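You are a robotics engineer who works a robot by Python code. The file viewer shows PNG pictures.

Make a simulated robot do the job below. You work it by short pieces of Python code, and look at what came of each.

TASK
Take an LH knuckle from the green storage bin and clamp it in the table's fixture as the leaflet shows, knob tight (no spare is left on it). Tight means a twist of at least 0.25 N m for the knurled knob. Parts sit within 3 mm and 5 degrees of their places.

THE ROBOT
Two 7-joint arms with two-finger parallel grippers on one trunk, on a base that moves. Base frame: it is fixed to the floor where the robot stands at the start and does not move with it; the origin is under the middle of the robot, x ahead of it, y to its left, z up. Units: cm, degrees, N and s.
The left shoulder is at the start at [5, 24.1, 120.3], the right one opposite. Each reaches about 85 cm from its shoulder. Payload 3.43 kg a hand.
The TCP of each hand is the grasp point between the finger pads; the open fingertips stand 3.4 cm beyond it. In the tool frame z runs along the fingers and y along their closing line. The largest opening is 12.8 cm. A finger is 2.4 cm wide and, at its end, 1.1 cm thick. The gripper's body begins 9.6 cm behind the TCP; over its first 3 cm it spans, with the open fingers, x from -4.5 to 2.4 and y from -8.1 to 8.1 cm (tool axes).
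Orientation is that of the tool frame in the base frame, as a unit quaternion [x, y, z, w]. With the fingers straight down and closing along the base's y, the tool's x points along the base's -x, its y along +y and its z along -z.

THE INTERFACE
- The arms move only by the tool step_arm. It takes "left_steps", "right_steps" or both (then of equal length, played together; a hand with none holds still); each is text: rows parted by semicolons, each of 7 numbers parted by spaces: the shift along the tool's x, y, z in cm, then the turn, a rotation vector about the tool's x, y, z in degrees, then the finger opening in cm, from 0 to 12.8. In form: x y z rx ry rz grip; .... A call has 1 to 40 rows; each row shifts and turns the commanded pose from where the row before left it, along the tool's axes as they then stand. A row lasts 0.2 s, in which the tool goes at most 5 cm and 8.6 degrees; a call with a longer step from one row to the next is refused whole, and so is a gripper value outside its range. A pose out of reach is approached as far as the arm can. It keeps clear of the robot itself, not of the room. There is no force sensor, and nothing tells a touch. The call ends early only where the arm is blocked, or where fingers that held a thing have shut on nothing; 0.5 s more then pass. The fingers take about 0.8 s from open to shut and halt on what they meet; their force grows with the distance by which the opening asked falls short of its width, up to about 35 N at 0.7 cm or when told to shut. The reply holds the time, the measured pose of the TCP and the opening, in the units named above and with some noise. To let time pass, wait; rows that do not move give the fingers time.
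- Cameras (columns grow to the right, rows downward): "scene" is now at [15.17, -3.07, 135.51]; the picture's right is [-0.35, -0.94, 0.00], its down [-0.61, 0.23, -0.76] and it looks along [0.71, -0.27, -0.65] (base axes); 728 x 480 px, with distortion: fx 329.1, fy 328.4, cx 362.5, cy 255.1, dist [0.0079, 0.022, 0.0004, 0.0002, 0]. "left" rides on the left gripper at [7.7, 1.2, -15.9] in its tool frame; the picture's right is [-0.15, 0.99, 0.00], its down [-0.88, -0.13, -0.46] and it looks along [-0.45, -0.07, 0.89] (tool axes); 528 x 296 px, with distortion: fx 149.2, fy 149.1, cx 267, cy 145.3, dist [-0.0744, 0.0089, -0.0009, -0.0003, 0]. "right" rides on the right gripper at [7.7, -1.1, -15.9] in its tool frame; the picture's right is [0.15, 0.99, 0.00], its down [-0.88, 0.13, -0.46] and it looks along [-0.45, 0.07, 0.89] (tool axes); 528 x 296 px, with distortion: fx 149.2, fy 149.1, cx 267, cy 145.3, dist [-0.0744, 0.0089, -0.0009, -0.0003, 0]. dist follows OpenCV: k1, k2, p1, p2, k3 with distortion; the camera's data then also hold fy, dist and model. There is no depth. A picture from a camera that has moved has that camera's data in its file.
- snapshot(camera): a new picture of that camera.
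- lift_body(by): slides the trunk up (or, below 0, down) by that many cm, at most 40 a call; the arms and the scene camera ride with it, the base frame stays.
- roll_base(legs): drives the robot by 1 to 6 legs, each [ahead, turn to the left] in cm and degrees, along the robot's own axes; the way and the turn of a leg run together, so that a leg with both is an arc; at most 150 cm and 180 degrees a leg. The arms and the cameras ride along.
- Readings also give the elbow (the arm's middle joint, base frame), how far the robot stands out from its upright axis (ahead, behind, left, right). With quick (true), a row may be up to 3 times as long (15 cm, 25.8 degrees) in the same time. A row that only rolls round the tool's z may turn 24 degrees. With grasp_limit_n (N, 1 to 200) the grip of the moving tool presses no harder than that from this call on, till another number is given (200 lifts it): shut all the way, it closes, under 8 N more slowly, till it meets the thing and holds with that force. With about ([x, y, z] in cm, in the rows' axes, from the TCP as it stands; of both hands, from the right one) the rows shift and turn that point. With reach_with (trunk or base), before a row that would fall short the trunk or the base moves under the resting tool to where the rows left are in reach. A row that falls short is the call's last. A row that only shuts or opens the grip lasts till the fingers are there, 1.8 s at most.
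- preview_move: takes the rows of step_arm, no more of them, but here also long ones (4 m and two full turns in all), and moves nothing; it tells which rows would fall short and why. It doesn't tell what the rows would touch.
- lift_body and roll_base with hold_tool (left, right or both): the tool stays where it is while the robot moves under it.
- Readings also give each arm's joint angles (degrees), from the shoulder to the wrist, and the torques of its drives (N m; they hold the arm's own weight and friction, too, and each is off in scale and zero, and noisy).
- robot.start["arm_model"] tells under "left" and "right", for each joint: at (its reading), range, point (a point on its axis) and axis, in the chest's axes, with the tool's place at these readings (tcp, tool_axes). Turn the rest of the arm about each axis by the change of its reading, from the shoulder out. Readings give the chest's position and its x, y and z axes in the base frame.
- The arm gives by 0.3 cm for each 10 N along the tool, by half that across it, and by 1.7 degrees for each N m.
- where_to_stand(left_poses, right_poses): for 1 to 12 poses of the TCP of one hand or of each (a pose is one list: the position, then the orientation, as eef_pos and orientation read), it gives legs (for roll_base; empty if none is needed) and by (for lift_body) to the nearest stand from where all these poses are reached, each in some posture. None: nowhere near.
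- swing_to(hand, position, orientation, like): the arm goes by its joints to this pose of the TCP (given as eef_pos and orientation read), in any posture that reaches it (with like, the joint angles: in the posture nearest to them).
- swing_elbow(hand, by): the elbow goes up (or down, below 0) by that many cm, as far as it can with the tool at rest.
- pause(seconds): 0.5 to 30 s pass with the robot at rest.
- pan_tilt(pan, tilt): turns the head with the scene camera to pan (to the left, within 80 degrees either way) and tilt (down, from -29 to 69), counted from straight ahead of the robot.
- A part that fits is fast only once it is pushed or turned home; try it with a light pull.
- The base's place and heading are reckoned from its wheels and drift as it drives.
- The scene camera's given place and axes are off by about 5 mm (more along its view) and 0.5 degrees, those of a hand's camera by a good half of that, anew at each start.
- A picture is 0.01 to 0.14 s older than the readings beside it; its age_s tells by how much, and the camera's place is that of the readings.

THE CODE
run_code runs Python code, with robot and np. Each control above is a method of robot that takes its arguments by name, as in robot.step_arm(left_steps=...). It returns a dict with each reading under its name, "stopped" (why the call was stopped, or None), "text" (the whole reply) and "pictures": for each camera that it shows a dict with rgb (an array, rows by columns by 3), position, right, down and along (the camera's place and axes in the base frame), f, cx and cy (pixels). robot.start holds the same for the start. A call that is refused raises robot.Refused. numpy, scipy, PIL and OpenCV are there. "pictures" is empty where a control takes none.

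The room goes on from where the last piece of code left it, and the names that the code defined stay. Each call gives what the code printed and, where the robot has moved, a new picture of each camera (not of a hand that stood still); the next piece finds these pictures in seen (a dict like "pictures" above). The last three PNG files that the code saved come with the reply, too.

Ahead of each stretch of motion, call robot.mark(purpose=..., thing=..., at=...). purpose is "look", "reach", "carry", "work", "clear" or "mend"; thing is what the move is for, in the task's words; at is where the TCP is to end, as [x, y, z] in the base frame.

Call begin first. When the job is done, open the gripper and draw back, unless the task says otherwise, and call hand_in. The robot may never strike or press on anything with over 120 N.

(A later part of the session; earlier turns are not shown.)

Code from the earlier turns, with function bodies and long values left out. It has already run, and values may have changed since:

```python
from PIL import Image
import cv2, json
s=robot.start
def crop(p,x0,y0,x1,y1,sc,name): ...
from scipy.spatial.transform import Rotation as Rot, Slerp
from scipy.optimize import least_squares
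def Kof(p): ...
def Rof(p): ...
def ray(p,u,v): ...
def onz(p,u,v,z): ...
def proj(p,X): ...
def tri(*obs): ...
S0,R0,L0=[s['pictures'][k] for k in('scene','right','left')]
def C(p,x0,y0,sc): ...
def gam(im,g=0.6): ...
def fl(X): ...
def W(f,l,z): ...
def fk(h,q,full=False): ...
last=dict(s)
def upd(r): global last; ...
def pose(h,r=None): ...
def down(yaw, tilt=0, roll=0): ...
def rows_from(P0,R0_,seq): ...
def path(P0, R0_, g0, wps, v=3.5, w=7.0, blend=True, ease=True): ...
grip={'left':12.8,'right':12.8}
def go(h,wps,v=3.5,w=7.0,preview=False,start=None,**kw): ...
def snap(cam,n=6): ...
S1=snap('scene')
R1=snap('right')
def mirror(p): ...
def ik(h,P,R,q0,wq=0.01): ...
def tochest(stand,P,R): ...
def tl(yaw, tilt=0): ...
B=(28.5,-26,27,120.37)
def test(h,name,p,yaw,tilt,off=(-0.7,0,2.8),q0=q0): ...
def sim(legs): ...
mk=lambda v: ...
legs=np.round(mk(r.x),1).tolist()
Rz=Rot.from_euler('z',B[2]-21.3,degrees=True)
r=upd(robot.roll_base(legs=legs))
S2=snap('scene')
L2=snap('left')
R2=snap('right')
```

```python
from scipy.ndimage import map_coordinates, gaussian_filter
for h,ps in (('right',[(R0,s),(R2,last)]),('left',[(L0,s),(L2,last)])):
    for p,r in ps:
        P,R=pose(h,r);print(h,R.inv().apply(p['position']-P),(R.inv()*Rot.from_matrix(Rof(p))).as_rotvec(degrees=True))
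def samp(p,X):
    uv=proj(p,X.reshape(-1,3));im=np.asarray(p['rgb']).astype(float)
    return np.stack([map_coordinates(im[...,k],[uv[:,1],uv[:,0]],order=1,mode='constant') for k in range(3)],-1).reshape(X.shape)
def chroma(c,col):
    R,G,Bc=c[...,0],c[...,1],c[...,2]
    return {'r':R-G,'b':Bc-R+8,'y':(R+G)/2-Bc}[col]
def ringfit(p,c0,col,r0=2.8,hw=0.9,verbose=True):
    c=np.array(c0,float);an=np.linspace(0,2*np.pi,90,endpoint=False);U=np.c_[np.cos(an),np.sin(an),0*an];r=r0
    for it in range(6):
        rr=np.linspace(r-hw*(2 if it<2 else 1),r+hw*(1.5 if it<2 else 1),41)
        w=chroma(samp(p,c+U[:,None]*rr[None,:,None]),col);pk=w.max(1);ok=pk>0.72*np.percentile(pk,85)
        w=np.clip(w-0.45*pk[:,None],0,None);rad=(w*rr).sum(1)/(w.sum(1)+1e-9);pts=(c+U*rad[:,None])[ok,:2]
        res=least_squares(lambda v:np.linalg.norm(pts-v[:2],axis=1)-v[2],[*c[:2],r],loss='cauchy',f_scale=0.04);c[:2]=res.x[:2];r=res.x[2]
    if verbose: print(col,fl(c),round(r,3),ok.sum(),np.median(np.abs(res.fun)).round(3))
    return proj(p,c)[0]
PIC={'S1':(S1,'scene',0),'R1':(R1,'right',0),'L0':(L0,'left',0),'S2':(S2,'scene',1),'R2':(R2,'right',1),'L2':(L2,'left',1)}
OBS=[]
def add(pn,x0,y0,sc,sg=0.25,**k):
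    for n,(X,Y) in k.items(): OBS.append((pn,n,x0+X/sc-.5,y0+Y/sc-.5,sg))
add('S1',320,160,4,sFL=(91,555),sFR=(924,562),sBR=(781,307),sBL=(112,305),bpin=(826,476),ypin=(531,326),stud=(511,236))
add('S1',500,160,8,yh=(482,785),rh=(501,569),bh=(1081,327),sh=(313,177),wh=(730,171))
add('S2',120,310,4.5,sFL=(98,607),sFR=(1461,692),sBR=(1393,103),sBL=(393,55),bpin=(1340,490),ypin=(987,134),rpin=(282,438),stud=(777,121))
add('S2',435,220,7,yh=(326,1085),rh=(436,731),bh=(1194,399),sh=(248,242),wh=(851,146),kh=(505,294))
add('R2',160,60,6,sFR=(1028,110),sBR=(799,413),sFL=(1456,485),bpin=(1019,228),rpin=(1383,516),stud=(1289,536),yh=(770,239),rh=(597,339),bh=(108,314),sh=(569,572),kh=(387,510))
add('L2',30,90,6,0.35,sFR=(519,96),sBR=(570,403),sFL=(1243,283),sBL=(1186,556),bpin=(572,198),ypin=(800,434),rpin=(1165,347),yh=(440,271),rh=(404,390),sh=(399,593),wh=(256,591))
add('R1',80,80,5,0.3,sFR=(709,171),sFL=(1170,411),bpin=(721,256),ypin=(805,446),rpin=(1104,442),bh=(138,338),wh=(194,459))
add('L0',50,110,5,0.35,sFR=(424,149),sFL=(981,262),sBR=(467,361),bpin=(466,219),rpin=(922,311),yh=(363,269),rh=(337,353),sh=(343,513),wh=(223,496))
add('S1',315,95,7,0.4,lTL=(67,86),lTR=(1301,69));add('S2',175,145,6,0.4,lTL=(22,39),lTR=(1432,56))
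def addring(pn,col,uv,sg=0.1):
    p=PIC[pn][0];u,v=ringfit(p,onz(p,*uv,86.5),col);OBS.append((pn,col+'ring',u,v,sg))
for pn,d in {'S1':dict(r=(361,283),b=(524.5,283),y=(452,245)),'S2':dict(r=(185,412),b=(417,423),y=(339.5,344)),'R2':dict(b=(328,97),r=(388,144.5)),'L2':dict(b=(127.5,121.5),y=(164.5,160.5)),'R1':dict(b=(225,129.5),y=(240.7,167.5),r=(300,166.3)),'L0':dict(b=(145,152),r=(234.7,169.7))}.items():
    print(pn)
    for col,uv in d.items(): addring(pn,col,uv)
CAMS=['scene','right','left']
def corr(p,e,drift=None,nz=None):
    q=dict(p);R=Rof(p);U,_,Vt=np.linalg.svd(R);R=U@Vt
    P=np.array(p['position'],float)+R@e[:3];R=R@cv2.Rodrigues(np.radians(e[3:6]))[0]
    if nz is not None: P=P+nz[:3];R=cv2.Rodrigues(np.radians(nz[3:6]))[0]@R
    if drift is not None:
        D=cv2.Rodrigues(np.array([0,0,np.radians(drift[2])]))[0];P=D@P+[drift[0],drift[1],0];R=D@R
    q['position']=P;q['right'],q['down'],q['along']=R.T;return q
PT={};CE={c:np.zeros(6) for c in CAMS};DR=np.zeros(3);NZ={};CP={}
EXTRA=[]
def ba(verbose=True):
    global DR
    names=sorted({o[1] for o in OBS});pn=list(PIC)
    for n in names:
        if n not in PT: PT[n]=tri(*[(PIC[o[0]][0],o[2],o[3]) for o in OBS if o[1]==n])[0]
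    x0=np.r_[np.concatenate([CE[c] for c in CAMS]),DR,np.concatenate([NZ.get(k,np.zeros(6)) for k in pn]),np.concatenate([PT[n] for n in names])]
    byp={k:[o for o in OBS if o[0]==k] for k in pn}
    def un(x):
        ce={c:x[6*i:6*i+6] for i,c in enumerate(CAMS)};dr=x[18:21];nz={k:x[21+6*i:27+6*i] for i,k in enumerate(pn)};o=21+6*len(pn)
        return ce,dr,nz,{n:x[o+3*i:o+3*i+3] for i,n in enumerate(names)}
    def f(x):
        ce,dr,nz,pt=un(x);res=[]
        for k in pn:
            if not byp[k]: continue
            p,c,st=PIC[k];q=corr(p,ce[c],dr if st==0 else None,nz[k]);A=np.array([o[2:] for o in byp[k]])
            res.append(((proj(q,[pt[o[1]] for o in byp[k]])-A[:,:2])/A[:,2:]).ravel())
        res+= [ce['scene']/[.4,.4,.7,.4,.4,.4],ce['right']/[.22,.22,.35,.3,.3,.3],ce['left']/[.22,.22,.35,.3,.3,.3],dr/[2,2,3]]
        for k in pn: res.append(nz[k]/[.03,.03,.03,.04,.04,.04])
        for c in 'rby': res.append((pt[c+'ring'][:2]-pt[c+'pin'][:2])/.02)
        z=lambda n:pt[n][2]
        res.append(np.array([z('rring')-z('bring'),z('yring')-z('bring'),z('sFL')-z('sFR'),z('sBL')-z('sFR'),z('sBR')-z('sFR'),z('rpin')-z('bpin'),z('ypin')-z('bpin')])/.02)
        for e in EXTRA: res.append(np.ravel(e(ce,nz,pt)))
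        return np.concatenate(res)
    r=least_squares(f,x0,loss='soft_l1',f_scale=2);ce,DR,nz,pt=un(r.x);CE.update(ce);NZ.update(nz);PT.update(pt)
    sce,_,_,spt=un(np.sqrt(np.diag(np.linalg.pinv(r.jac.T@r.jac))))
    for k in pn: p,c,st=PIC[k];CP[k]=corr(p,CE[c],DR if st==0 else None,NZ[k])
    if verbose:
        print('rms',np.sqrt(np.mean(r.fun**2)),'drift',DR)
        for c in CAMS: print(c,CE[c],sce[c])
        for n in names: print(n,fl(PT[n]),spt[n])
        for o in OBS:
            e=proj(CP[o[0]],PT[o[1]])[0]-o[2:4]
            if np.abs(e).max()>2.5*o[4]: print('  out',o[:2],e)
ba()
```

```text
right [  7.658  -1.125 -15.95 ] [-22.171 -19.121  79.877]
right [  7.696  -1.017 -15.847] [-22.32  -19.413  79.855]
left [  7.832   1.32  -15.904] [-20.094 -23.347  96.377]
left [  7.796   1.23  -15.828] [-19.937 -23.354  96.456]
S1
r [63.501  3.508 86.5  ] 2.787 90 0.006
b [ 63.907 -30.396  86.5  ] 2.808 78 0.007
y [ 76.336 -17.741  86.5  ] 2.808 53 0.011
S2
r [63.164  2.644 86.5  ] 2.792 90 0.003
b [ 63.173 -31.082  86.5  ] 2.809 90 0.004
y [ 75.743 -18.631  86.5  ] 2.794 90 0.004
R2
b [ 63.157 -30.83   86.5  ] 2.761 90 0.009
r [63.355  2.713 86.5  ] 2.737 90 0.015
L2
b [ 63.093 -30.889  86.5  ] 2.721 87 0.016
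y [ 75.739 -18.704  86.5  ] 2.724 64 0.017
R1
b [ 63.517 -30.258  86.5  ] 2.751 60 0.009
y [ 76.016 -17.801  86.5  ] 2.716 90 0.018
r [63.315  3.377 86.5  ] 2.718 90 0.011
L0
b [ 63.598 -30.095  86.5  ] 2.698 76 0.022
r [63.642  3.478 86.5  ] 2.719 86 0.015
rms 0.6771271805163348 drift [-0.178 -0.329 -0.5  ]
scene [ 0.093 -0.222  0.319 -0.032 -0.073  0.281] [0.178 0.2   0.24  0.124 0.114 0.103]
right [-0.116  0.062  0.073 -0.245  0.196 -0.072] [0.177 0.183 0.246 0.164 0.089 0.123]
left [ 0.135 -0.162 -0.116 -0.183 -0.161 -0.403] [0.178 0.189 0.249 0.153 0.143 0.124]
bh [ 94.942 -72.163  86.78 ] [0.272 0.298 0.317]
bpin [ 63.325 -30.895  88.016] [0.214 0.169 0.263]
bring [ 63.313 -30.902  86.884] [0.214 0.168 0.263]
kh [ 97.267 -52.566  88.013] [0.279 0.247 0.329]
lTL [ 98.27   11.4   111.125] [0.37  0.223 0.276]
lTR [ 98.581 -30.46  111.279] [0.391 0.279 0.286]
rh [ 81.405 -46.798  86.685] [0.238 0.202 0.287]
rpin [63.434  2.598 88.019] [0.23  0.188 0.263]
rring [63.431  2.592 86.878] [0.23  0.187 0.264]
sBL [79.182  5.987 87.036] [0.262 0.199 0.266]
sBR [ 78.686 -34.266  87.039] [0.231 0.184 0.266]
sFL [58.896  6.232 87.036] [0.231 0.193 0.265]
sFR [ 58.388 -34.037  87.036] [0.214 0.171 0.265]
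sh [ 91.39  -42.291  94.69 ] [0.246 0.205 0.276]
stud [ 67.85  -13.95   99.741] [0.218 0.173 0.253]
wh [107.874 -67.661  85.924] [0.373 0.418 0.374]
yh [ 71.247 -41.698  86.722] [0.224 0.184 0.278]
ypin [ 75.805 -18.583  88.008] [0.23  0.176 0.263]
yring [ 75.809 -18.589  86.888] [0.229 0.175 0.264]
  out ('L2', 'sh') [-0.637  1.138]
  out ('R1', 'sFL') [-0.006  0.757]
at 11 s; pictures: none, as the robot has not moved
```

```python
from PIL import ImageDraw
def over(p,x0,y0,x1,y1,sc,name,curves=(),pts=(),g=1.0):
    im=Image.fromarray(gam(p['rgb'],g)[y0:y1,x0:x1]).resize((int((x1-x0)*sc),int((y1-y0)*sc)),Image.BICUBIC);d=ImageDraw.Draw(im)
    T=lambda X:(proj(p,X)+.5-[x0,y0])*sc
    for c in curves: d.line([tuple(x) for x in T(c)],fill=(0,255,255),width=1)
    for X in pts:
        u,v=T(X)[0];d.line([u-5,v,u+5,v],fill=(255,0,255));d.line([u,v-5,u,v+5],fill=(255,0,255))
    im.save(name)
def circ(c,r,z=None,n=60):
    a=np.linspace(0,2*np.pi,n);return np.c_[c[0]+r*np.cos(a),c[1]+r*np.sin(a),np.full(n,c[2] if z is None else z)]
def fingers(P,R,w):
    out=[]
    for sg in(1,-1):
        y=sg*w/2;y2=sg*(w/2+1.1)
        out.append(P+R.apply([[1.2,y,0],[1.2,y,3.4],[-1.2,y,3.4],[-1.2,y,0]]));out.append(P+R.apply([[1.2,y,3.4],[1.2,y2,3.4],[-1.2,y2,3.4],[-1.2,y,3.4]]))
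    return out
P,R=pose('right');fg=fingers(P,R,12.8)
over(CP['S2'],535,110,728,225,8,'a.png',fg,g=.7)
over(CP['R2'],180,105,360,180,8,'b.png',fg,g=.7)
def silfit(ps,c0,r,z0,z1,col,fixz0=None):
    # fit a cylinder's outline to colour edges
    from scipy.spatial import ConvexHull
    v=np.array([c0[0],c0[1],r,z0,z1]);an=np.linspace(0,2*np.pi,48,endpoint=False);N=np.c_[np.cos(an),np.sin(an)]
    def sup(p,v):
        uv=proj(p,np.r_[circ(v,v[2],v[3],120),circ(v,v[2],v[4],120)]);d=uv@N.T;return uv[d.argmax(0)]
    for it in range(4):
        E=[]
        for p in ps:
            ch=chroma(np.asarray(p['rgb']).astype(float),col) if col in 'rb' else -np.asarray(p['rgb']).astype(float)[...,2]
            if col=='r': ch=-np.asarray(p['rgb']).astype(float)[...,1]
            if col=='b': ch=-np.asarray(p['rgb']).astype(float)[...,0]
            S=sup(p,v);t=np.linspace(-2.5,2.5,51);Q=S[:,None]+N[:,None]*t[None,:,None]
            pr=map_coordinates(ch,[Q[...,1],Q[...,0]],order=3);g=-np.gradient(pr,axis=1);g=np.clip(g-.5*g.max(1,keepdims=True),0,None)
            E.append(S+N*((g*t).sum(1)/(g.sum(1)+1e-9))[:,None])
        f=lambda v:np.r_[np.concatenate([((sup(p,v)-e)*N).sum(1) for p,e in zip(ps,E)]),0 if fixz0 is None else (v[3]-fixz0)*100]
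        o=least_squares(f,v,loss='soft_l1',f_scale=.2);v=o.x
    print(col,fl([v[0],v[1],v[3]]),'r %.3f h %.3f'%(v[2],v[4]-v[3]),np.median(np.abs(o.fun)).round(2));return v
V={}
ps=[CP[k] for k in('S1','S2','R2')]
V['y']=silfit(ps,PT['yh'],2.5,85.2,87.8,'y');V['r']=silfit(ps,PT['rh'],2.5,85.2,86.7,'r');V['b']=silfit(ps,PT['bh'],2.7,85.2,87.8,'b')
cs=[circ(v,v[2],z) for v in V.values() for z in v[3:]]
cs+=[circ(PT['sh'],1.8,85.2),circ(PT['sh'],1.8,93.2),circ(PT['sh'],.55),circ(PT['wh'],2.8),circ(PT['wh'],2.8,85.2),circ(PT['kh'],2.4),circ(PT['kh'],2.4,86.8),circ(PT['kh'],1.4,85.2),circ(PT['rh'],.55),circ(PT['yh'],.55)]
over(CP['S2'],435,220,635,405,7,'c.png',cs)
```

```text
y [ 71.303 -41.787  84.599] r 2.253 h 2.748 0.22
r [ 81.434 -46.804  84.933] r 2.465 h 1.694 0.11
b [ 94.968 -72.191  84.986] r 2.443 h 2.601 0.13
at 11 s; pictures: a.png, b.png, c.png
```

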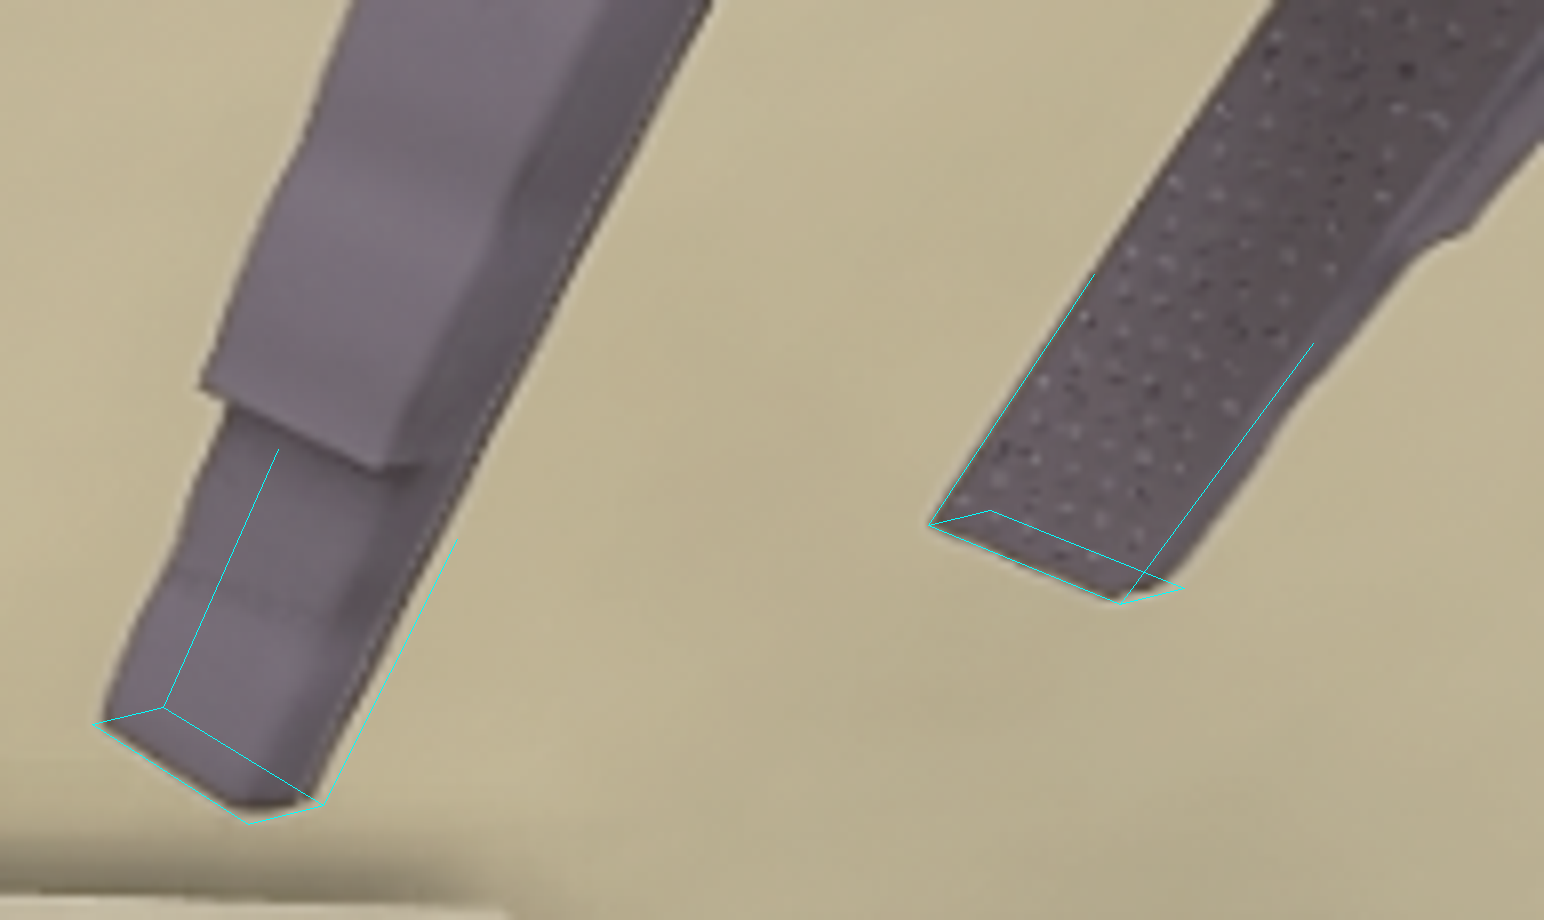

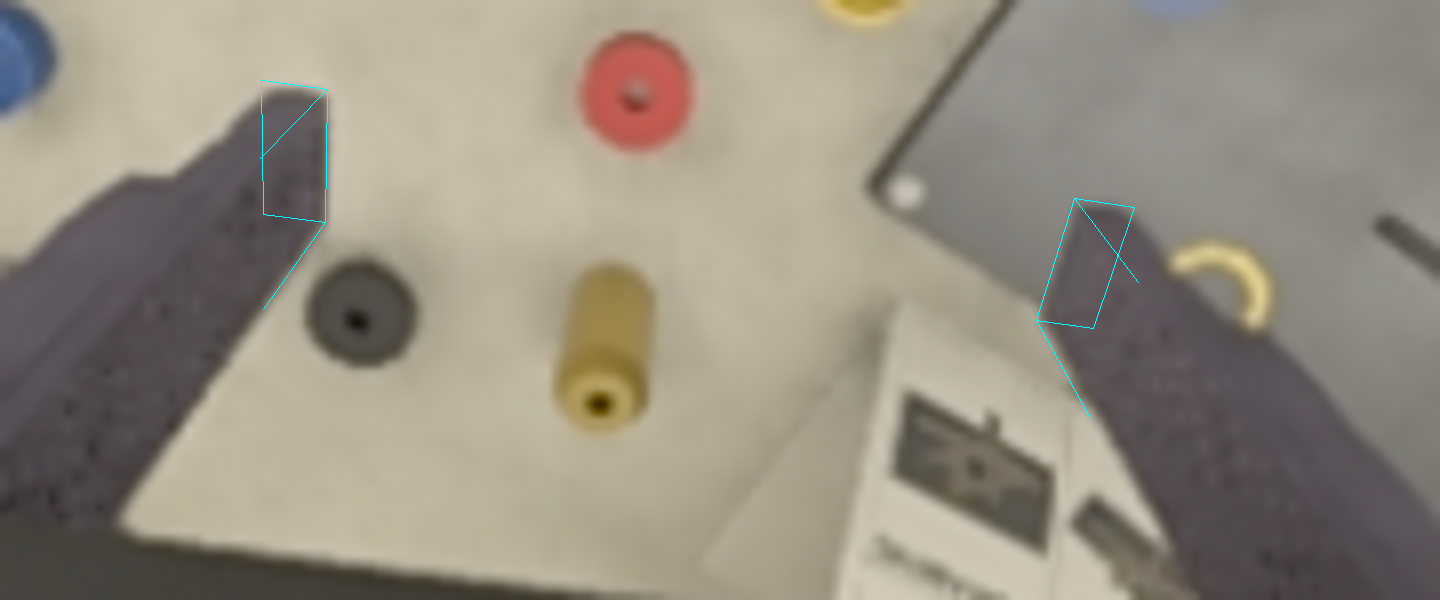

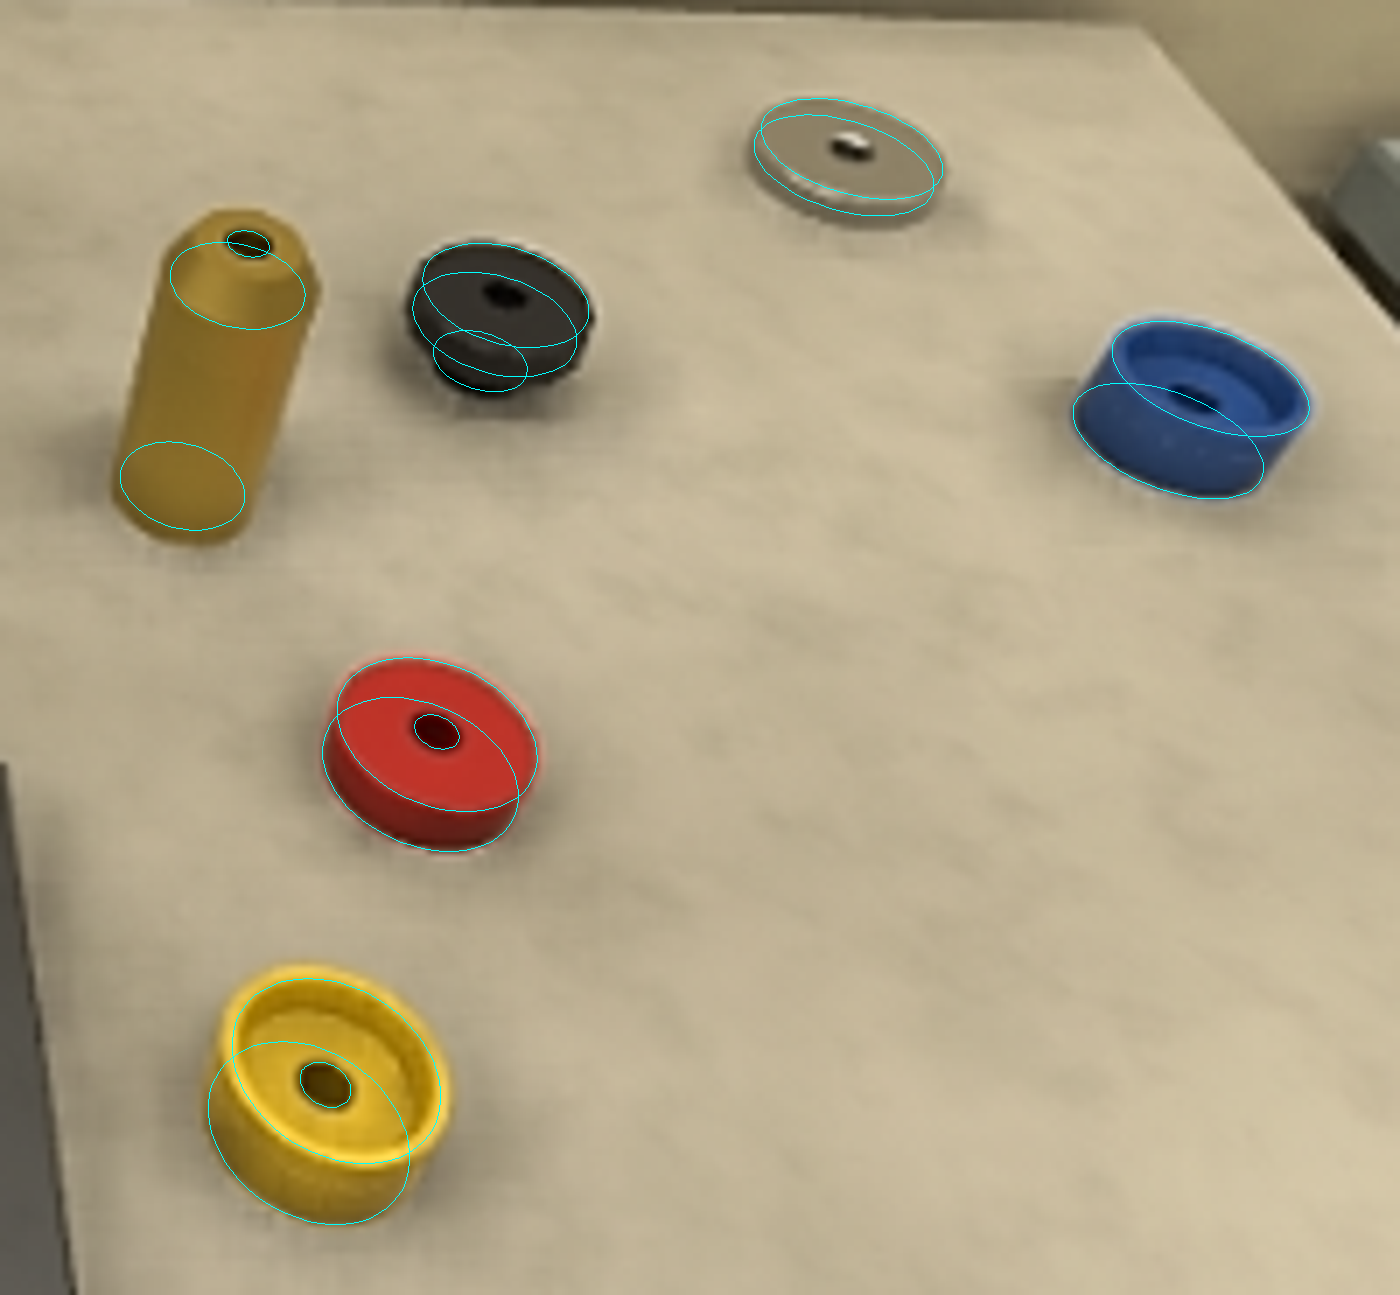

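```python
MT={'left':[],'right':[]}
def logmount(h,p,r):
    P,R=pose(h,r);MT[h].append((R.inv().apply(p['position']-P),R.inv()*Rot.from_matrix(Rof(p))))
logmount('right',R0,s);logmount('right',R2,last);logmount('left',L0,s);logmount('left',L2,last)
def mount(h): return np.mean([m[0] for m in MT[h]],0),Rot.concatenate([m[1] for m in MT[h]]).mean()
def toolof(h,p):
    t,Rm=mount(h);R=Rot.from_matrix(Rof(p))*Rm.inv();return np.array(p['position'])-R.apply(t),R
def camtool(h,e=None):
    t,Rm=mount(h);p=dict(R2 if h=='right' else L2);p['position']=t;p['right'],p['down'],p['along']=Rm.as_matrix().T
    return corr(p,CE[h] if e is None else e)
def px(x0,y0,sc,l): return np.array(l)/sc+[x0-.5,y0-.5]
fr=px(180,105,8,[(329,92),(326,220),(1073,201),(1039,317)]);FC=np.array([[1.17,-6.4,3.4],[-1.17,-6.4,3.4],[1.17,6.4,3.4],[-1.17,6.4,3.4]])
fs=px(535,110,8,[(1115,601),(928,523),(313,800)])
def ex1(ce,nz,pt):
    P,R=toolof('right',R2)
    return np.r_[((proj(camtool('right',ce['right']),FC)-fr)/.35).ravel(),((proj(corr(S2,ce['scene'],None,nz['S2']),P+R.apply(FC[:3]))-fs)/.7).ravel()]
EXTRA=[ex1];ba()
TILT=22.7
def fw(yaw): return W(np.cos(np.radians(yaw)),np.sin(np.radians(yaw)),0)
def gpose(c,zc,yaw,fwd=0.7,tilt=TILT):
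    # zc: height of the fingers' lowest corner
    R=tl(yaw,tilt);P=np.array([c[0],c[1],zc-R.apply([-1.2,0,3.4])[2]])-fwd*fw(yaw);return P,R
Pg,Rg=gpose(PT['yh'],85.7,85)
wps=[(Pg+[0,0,10],Rg,7.5),(Pg+[0,0,4],Rg,7.5)]
go('right',wps,w=8,preview=True);print(Pg)
```

```text
rms 0.6639356698300467 drift [-0.185 -0.335 -0.499]
scene [ 0.111 -0.161  0.337 -0.021 -0.094  0.28 ] [0.1   0.092 0.096 0.113 0.099 0.086]
right [-0.108  0.073  0.108 -0.206  0.202 -0.081] [0.04  0.057 0.059 0.129 0.084 0.1  ]
left [ 0.131 -0.193 -0.089 -0.174 -0.149 -0.41 ] [0.144 0.153 0.151 0.144 0.13  0.105]
bh [ 94.951 -72.164  86.714] [0.137 0.199 0.174]
bpin [ 63.307 -30.893  87.971] [0.082 0.066 0.11 ]
bring [ 63.295 -30.9    86.84 ] [0.081 0.064 0.109]
kh [ 97.263 -52.558  87.955] [0.159 0.15  0.198]
lTL [ 98.238  11.403 111.087] [0.304 0.153 0.147]
lTR [ 98.559 -30.455 111.233] [0.321 0.215 0.162]
rh [ 81.393 -46.791  86.634] [0.1   0.093 0.138]
rpin [63.409  2.597 87.974] [0.128 0.126 0.111]
rring [63.407  2.59  86.833] [0.128 0.125 0.111]
sBL [79.159  5.991 86.992] [0.169 0.132 0.114]
sBR [ 78.668 -34.26   86.994] [0.101 0.075 0.113]
sFL [58.871  6.228 86.991] [0.134 0.136 0.113]
sFR [ 58.371 -34.036  86.992] [0.082 0.072 0.113]
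sh [ 91.377 -42.284  94.64 ] [0.115 0.094 0.123]
stud [ 67.828 -13.952  99.693] [0.1   0.09  0.098]
wh [107.858 -67.638  85.877] [0.266 0.364 0.257]
yh [ 71.232 -41.693  86.674] [0.086 0.076 0.13 ]
ypin [ 75.784 -18.579  87.963] [0.111 0.08  0.111]
yring [ 75.788 -18.586  86.843] [0.11  0.079 0.109]
  out ('L2', 'sh') [-0.637  1.144]
  out ('R1', 'sFL') [-0.009  0.757]
18 every row is in reach
[ 50.911 -65.347  89.3  ]
at 11 s; pictures: scene
```

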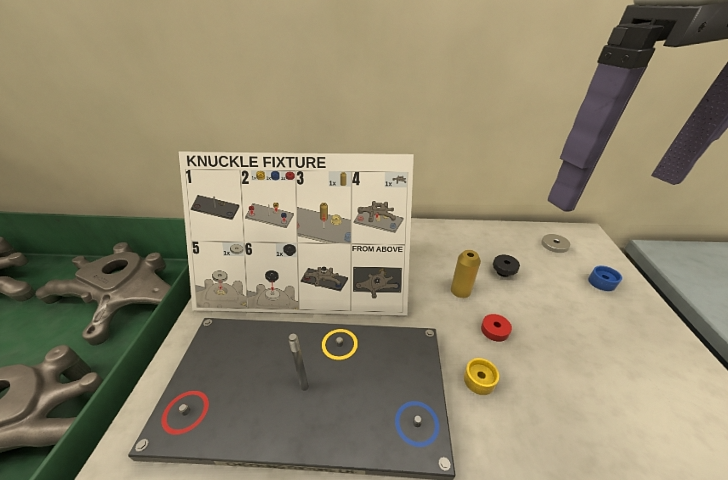

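```python
robot.mark(purpose='reach',thing='yellow support',at=Pg.round(1).tolist())
r=go('right',wps,w=8);print(r['text'])
R3=snap('right');S3=snap('scene');logmount('right',R3,last)
print(MT['right'][-1][0],toolof('right',R3)[0],r['pictures']['right']['position'],R3['position'])
q=corr(R3,CE['right'])
over(q,140,30,400,200,5.5,'a.png',[circ(PT['yh'],2.45,87.6),circ(PT['yh'],.6),circ(PT['bring'],2.8),circ(PT['rh'],2.45)])
q=corr(S3,CE['scene'])
over(q,380,290,580,460,6,'b.png',[circ(PT['yh'],2.45,87.6),circ(PT['bring'],2.8)]+fingers(*toolof('right',R3),last['right_width']))
```

```text
right 18 rows; at [ 51.03 -65.16  93.38] err [0.119 0.187 0.08 ] rot err [-0.053 -0.165  0.177] w 7.49 q [6.4, 99.9, -23.5, 130.1, -81.9, 50.2, -29.2] chest [15.56, -35.78, 120.42]
t: 15.5
left_eef_pos: [46.17, -4.32, 116.03]
left_orientation: [-0.021, 1.0, 0.001, 0.0]
left_width: 12.8
left_joint angles: [115.0, 68.8, -78.0, 120.8, -62.1, 114.5, -120.9]
left_joint torques: [6.84, -2.96, 4.99, -2.78, 0.12, 0.12, -0.12]
left_elbow: [29.99, 17.05, 126.17]
right_eef_pos: [51.03, -65.16, 93.38]
right_orientation: [0.832, 0.519, 0.168, -0.103]
right_width: 7.49
right_joint angles: [6.4, 99.9, -23.5, 130.1, -81.9, 50.2, -29.2]
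right_joint torques: [5.63, 10.13, 5.27, 0.21, 0.26, -0.55, -0.03]
right_elbow: [24.29, -90.1, 125.21]
right joints allow a turn about the tool's z of: [280.0, -140.0]
trunk travel left (down, up): [-37.5, 2.6]
robot x, y, heading: [15.5, -35.85, 2.1]
stands out: [39.6, 28.0, 58.8, 61.5]
chest position: [15.56, -35.78, 120.42]
chest axes: [[0.9992, 0.0401, 0.0], [-0.0401, 0.9992, -0.0001], [0.0, 0.0001, 1.0]]
head pan, tilt: [-20.6, 40.7]
Traceback (most recent call last):
  File "code17", line 5, in <module>
    print(MT['right'][-1][0],toolof('right',R3)[0],r['pictures']['right']['position'],R3['position'])
                                                   ~~~~~~~~~~~~~^^^^^^^^^
KeyError: 'right'
at 15 s; pictures: scene, right
```

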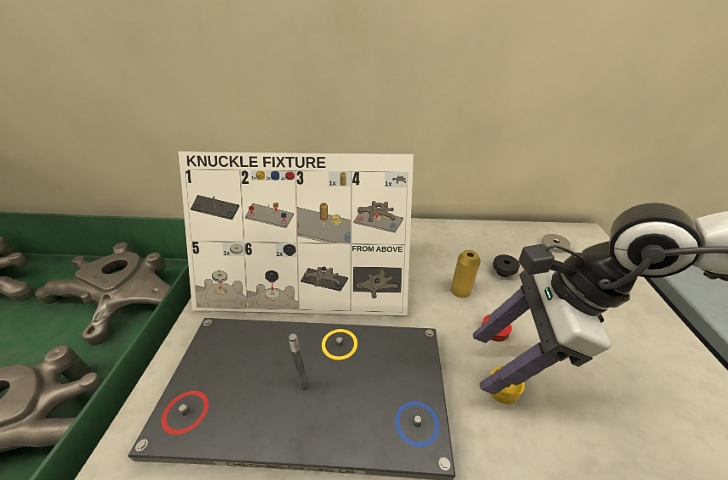

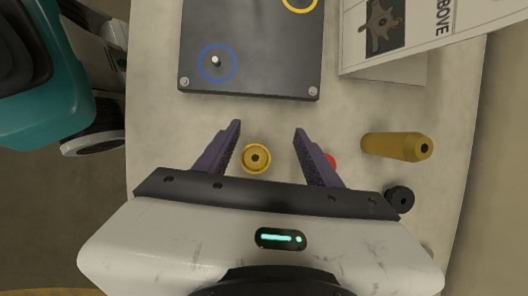

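```python
print(MT['right'][-1][0],toolof('right',R3)[0])
q=corr(R3,CE['right'])
over(q,140,0,450,220,5,'a.png',[circ(PT['yh'],2.45,87.6),circ(PT['yh'],.6),circ(PT['bring'],2.8),circ(PT['rh'],2.45),circ(PT['sh'],.6),circ(PT['kh'],.6)])
print(fl(onz(q,255.5,157.5,86.7)))
q=corr(S3,CE['scene'])
over(q,380,220,640,460,5,'b.png',[circ(PT['yh'],2.45,87.6),circ(PT['bring'],2.8),circ(PT['rh'],2.45),circ(PT['sh'],.6),circ(PT['kh'],.6)]+fingers(*toolof('right',R3),last['right_width']))
```

```text
[  7.506  -1.033 -15.898] [ 51.011 -65.278  93.337]
[ 69.953 -45.429  86.7  ]
at 15 s; pictures: a.png, b.png
```

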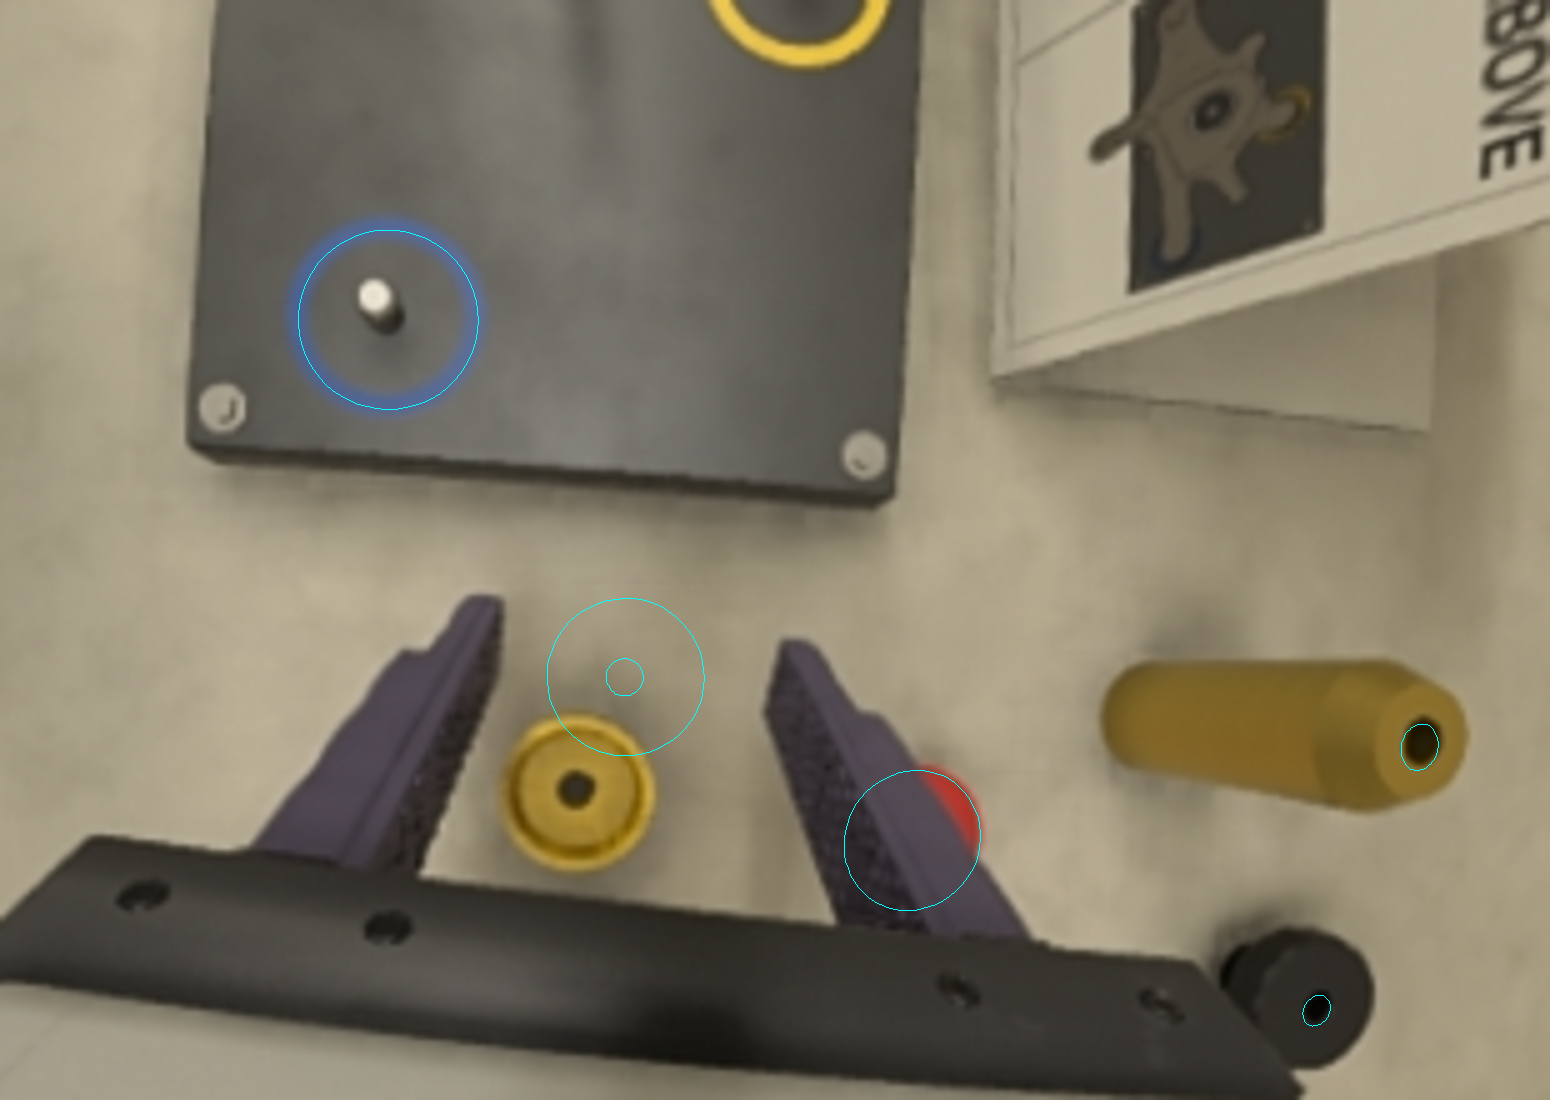

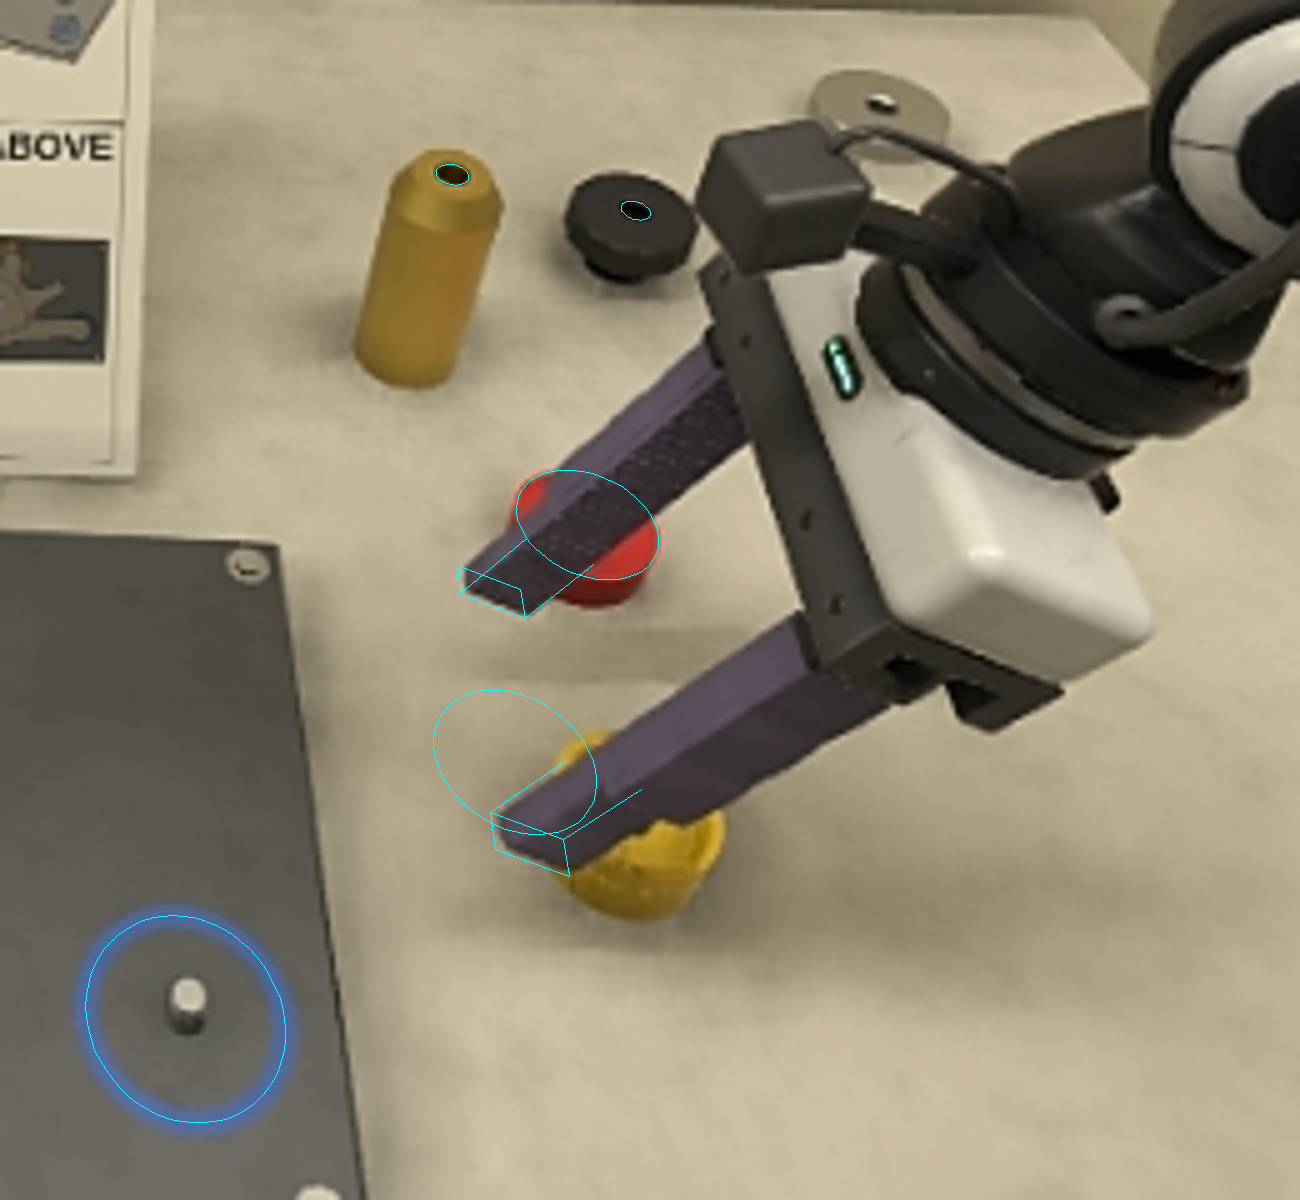

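```python
MT['right'].pop()
Lx=snap('left',1);print(Lx['position'],L2['position'],Lx['along'],L2['along']);logmount('left',Lx,last);print(MT['left'][-1][0])
Rx=snap('right',1);print(Rx['position'],R3['position'],Rx['along'],R3['along']);print(S3['position'],S2['position'],S3['along'],S2['along'])
PIC['R3']=(R3,'right',1)
add('R3',140,0,5,sFR=(222,407),sBR=(864,454),bpin=(374,295),sh=(1422,741),kh=(1315,1008))
addring('R3','b',(216.5,63.5))
ba()
def edgefit(p,c,r,ch,sign,hw=.35,mask=None,verbose=True):
    # horizontal circle from the steepest radial change of a channel mix
    c=np.array(c,float);an=np.linspace(0,2*np.pi,72,endpoint=False)
    if mask is not None: an=an[mask(np.degrees(an)+21.3)]
    U=np.c_[np.cos(an),np.sin(an),0*an];im=np.asarray(p['rgb']).astype(float)@np.array(ch,float)
    for it in range(6):
        rr=np.linspace(r-hw,r+hw,41);uv=proj(p,(c+U[:,None]*rr[None,:,None]).reshape(-1,3))
        pr=map_coordinates(im,[uv[:,1],uv[:,0]],order=3).reshape(len(an),-1);g=sign*np.gradient(pr,axis=1);pk=g.max(1);ok=pk>.35*np.percentile(pk,80)
        g=np.clip(g-.5*pk[:,None],0,None);rad=(g*rr).sum(1)/(g.sum(1)+1e-9);pts=(c+U*rad[:,None])[ok,:2]
        o=least_squares(lambda v:np.linalg.norm(pts-v[:2],axis=1)-v[2],[*c[:2],r],loss='cauchy',f_scale=.03);c[:2]=o.x[:2];r=o.x[2]
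    if verbose: print('circle',fl(c),'r',round(r,3),ok.sum(),np.median(np.abs(o.fun)).round(3))
    return c
cy=edgefit(CP['R3'],onz(CP['R3'],254.5,157.3,86.67),.6,[1,1,0],1)
edgefit(CP['R3'],[*cy[:2],87.55],2.45,[.5,.5,-1],-1)
print(toolof('right',R3)[0]-(Pg+[0,0,4]),(toolof('right',R3)[1]*Rg.inv()).as_rotvec(degrees=True))
```

```text
[ 38.33  -3.45 131.86] [ 38.32  -3.47 131.86] [ 0.453 -0.049 -0.89 ] [ 0.453 -0.049 -0.89 ]
[  7.796   1.23  -15.828]
[ 50.4  -63.98 110.94] [ 50.4  -63.98 110.94] [ 0.031 -0.095 -0.995] [ 0.031 -0.095 -0.995]
[ 30.8  -38.2  135.53] [ 30.79 -38.22 135.53] [ 0.72  -0.238 -0.652] [ 0.72  -0.238 -0.652]
b [ 63.108 -30.387  86.5  ] 2.832 90 0.004
rms 0.6815944283569083 drift [-0.196 -0.329 -0.487]
scene [ 0.091 -0.169  0.293 -0.004 -0.115  0.307] [0.093 0.089 0.081 0.083 0.094 0.079]
right [-0.108  0.089  0.103 -0.208  0.238 -0.047] [0.039 0.048 0.048 0.093 0.069 0.098]
left [ 0.167 -0.177 -0.14  -0.188 -0.139 -0.39 ] [0.133 0.148 0.144 0.137 0.128 0.104]
bh [ 94.882 -72.063  86.768] [0.118 0.162 0.143]
bpin [ 63.264 -30.825  88.057] [0.044 0.047 0.08 ]
bring [ 63.267 -30.844  86.887] [0.042 0.045 0.077]
kh [ 97.226 -52.514  87.956] [0.136 0.13  0.156]
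lTL [ 98.222  11.447 111.152] [0.285 0.135 0.123]
lTR [ 98.52  -30.413 111.281] [0.309 0.209 0.151]
rh [ 81.356 -46.726  86.682] [0.072 0.079 0.11 ]
rpin [63.387  2.647 88.057] [0.094 0.097 0.082]
rring [63.385  2.644 86.887] [0.092 0.096 0.08 ]
sBL [79.135  6.043 87.056] [0.12  0.107 0.082]
sBR [ 78.602 -34.18   87.061] [0.056 0.046 0.081]
sFL [58.848  6.279 87.055] [0.102 0.106 0.082]
sFR [ 58.345 -33.968  87.055] [0.046 0.051 0.08 ]
sh [ 91.307 -42.189  94.741] [0.09  0.068 0.088]
stud [ 67.806 -13.906  99.739] [0.079 0.071 0.082]
wh [107.744 -67.514  85.961] [0.239 0.333 0.231]
yh [ 71.201 -41.632  86.72 ] [0.055 0.063 0.105]
ypin [ 75.752 -18.526  88.045] [0.068 0.06  0.081]
yring [ 75.759 -18.532  86.894] [0.066 0.058 0.078]
  out ('L2', 'sh') [-0.683  1.212]
  out ('R1', 'sFL') [0.019 0.757]
circle [ 69.847 -45.48   86.67 ] r 0.619 72 0.014
circle [ 69.874 -45.454  87.55 ] r 2.464 72 0.016
[0.09  0.011 0.015] [-0.105 -0.201 -0.067]
at 15 s; pictures: none, as the robot has not moved
```

```python
def now(h):
    p=robot.snapshot(camera=h)['pictures'][h];return toolof(h,p)
LOG=[]
def go(h,wps,v=3.5,w=7.0,preview=False,start=None,tail=(),**kw):
    P,R=start or now(h)
    seq=path(P,R,grip[h],wps,v,w) if wps else []
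    for t in tail:
        Pl,Rl,gl=seq[-1] if seq else (P,R,grip[h])
        if np.isscalar(t): seq.append((Pl,Rl,t))
        else: seq+=path(Pl,Rl,gl,t[0],*t[1:])
    return play(h,P,R,seq,preview,**kw)
CMD={}
def play(h,P,R,seq,preview=False,**kw):
    rows=rows_from(P,R,seq)
    if preview:
        r=robot.preview_move(**{h+'_steps':rows});print(len(seq),r['text']);return r
    r=upd(robot.step_arm(**{h+'_steps':rows},**kw));grip[h]=seq[-1][2];CMD[h]=seq[-1][:2]
    p=robot.snapshot(camera=h)['pictures'][h];P,R=toolof(h,p);LOG.append((h,{k:v for k,v in r.items() if k!='pictures'},P,R))
    print(h,len(seq),'rows; t',r['t'],'at',fl(P),'err',fl(P-seq[-1][0]),'read err',fl(pose(h)[0]-seq[-1][0]),'rot err',fl((R*seq[-1][1].inv()).as_rotvec(degrees=True)),'w',r[h+'_width'],'\n  q',r[h+'_joint angles'],'tq',r[h+'_joint torques'],'chest',r['chest position'])
    if r['text'][:2]!='t:': print(r['text'][:300])
    return r
Pg,Rg=gpose(cy,85.7,85)
robot.mark(purpose='reach',thing='yellow support',at=Pg.round(1).tolist())
r=go('right',[(Pg+[0,0,3.2],Rg,7.5),(Pg,Rg,7.5)],v=1.5)
def look(h='right',n=4): return corr(snap(h,n),CE[h])
q=look();c=edgefit(q,cy,.6,[1,1,0],1)
over(q,200,80,340,180,8,'a.png',[circ(cy,2.45,87.6),circ(cy,.6)])
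```

```text
right 6 rows; t 17.2 at [ 69.666 -46.113  89.318] err [-0.12   0.065  0.018] read err [-0.237 -0.067  0.14 ] rot err [-0.061  0.198 -0.022] w 7.49 
  q [8.0, 106.5, -39.3, 129.4, -79.2, 36.9, -39.2] tq [4.24, 9.78, 5.32, 0.04, 0.22, -0.3, -0.03] chest [15.55, -35.79, 120.42]
circle [ 69.409 -46.527  86.67 ] r 1.371 49 0.074
at 17 s; pictures: scene, right, a.png
```

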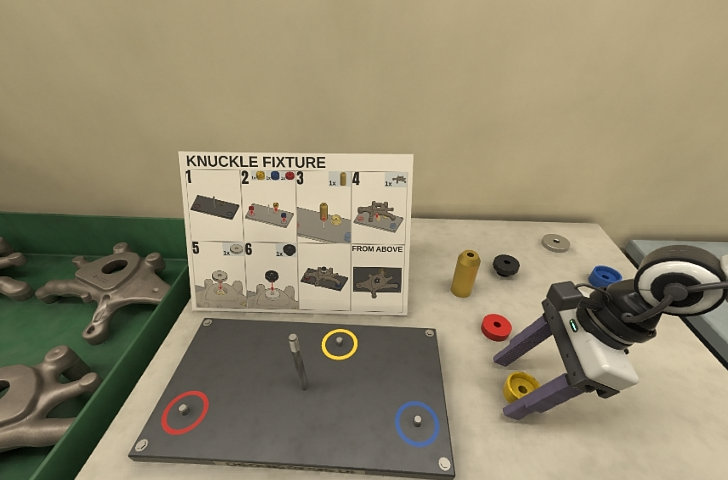

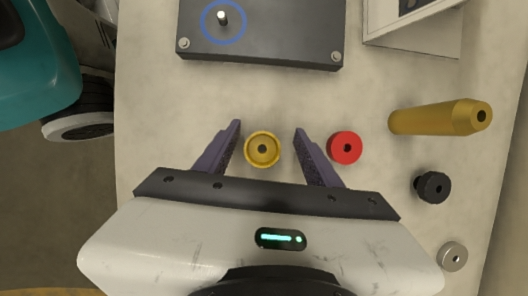

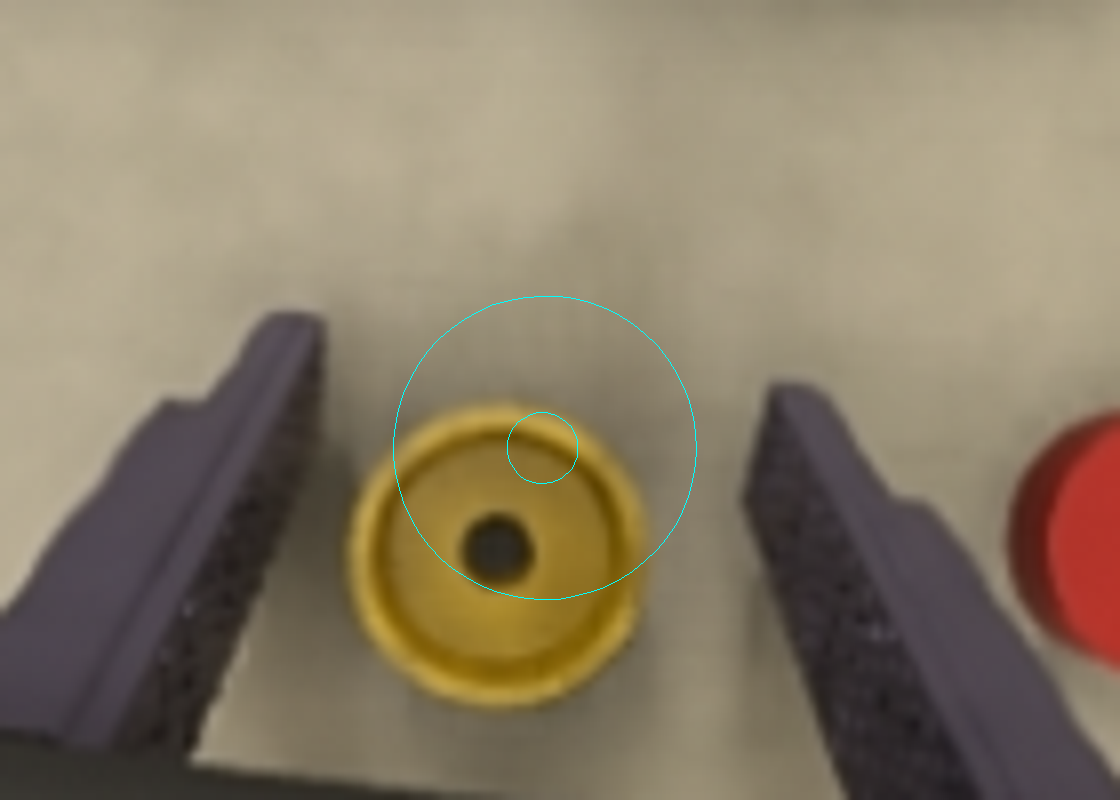

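```python
c1=edgefit(q,onz(q,261.7,148.2,86.7),.6,[1,1,0],1)
r=upd(robot.pause(seconds=1.0));print(r['t'],r['right_eef_pos'],r['left_eef_pos'])
q=look();c2=edgefit(q,c1,.6,[1,1,0],1);print(now('right')[0])
over(q,200,80,340,180,8,'a.png',[circ(c1,2.45,87.6),circ(c1,.6)])
```

```text
circle [ 69.176 -47.271  86.7  ] r 0.628 72 0.005
18.2 [48.04, -68.37, 89.44] [46.17, -4.32, 116.03]
circle [ 69.158 -47.244  86.7  ] r 0.619 72 0.014
[ 48.197 -68.281  89.318]
at 18 s; pictures: scene, a.png
```

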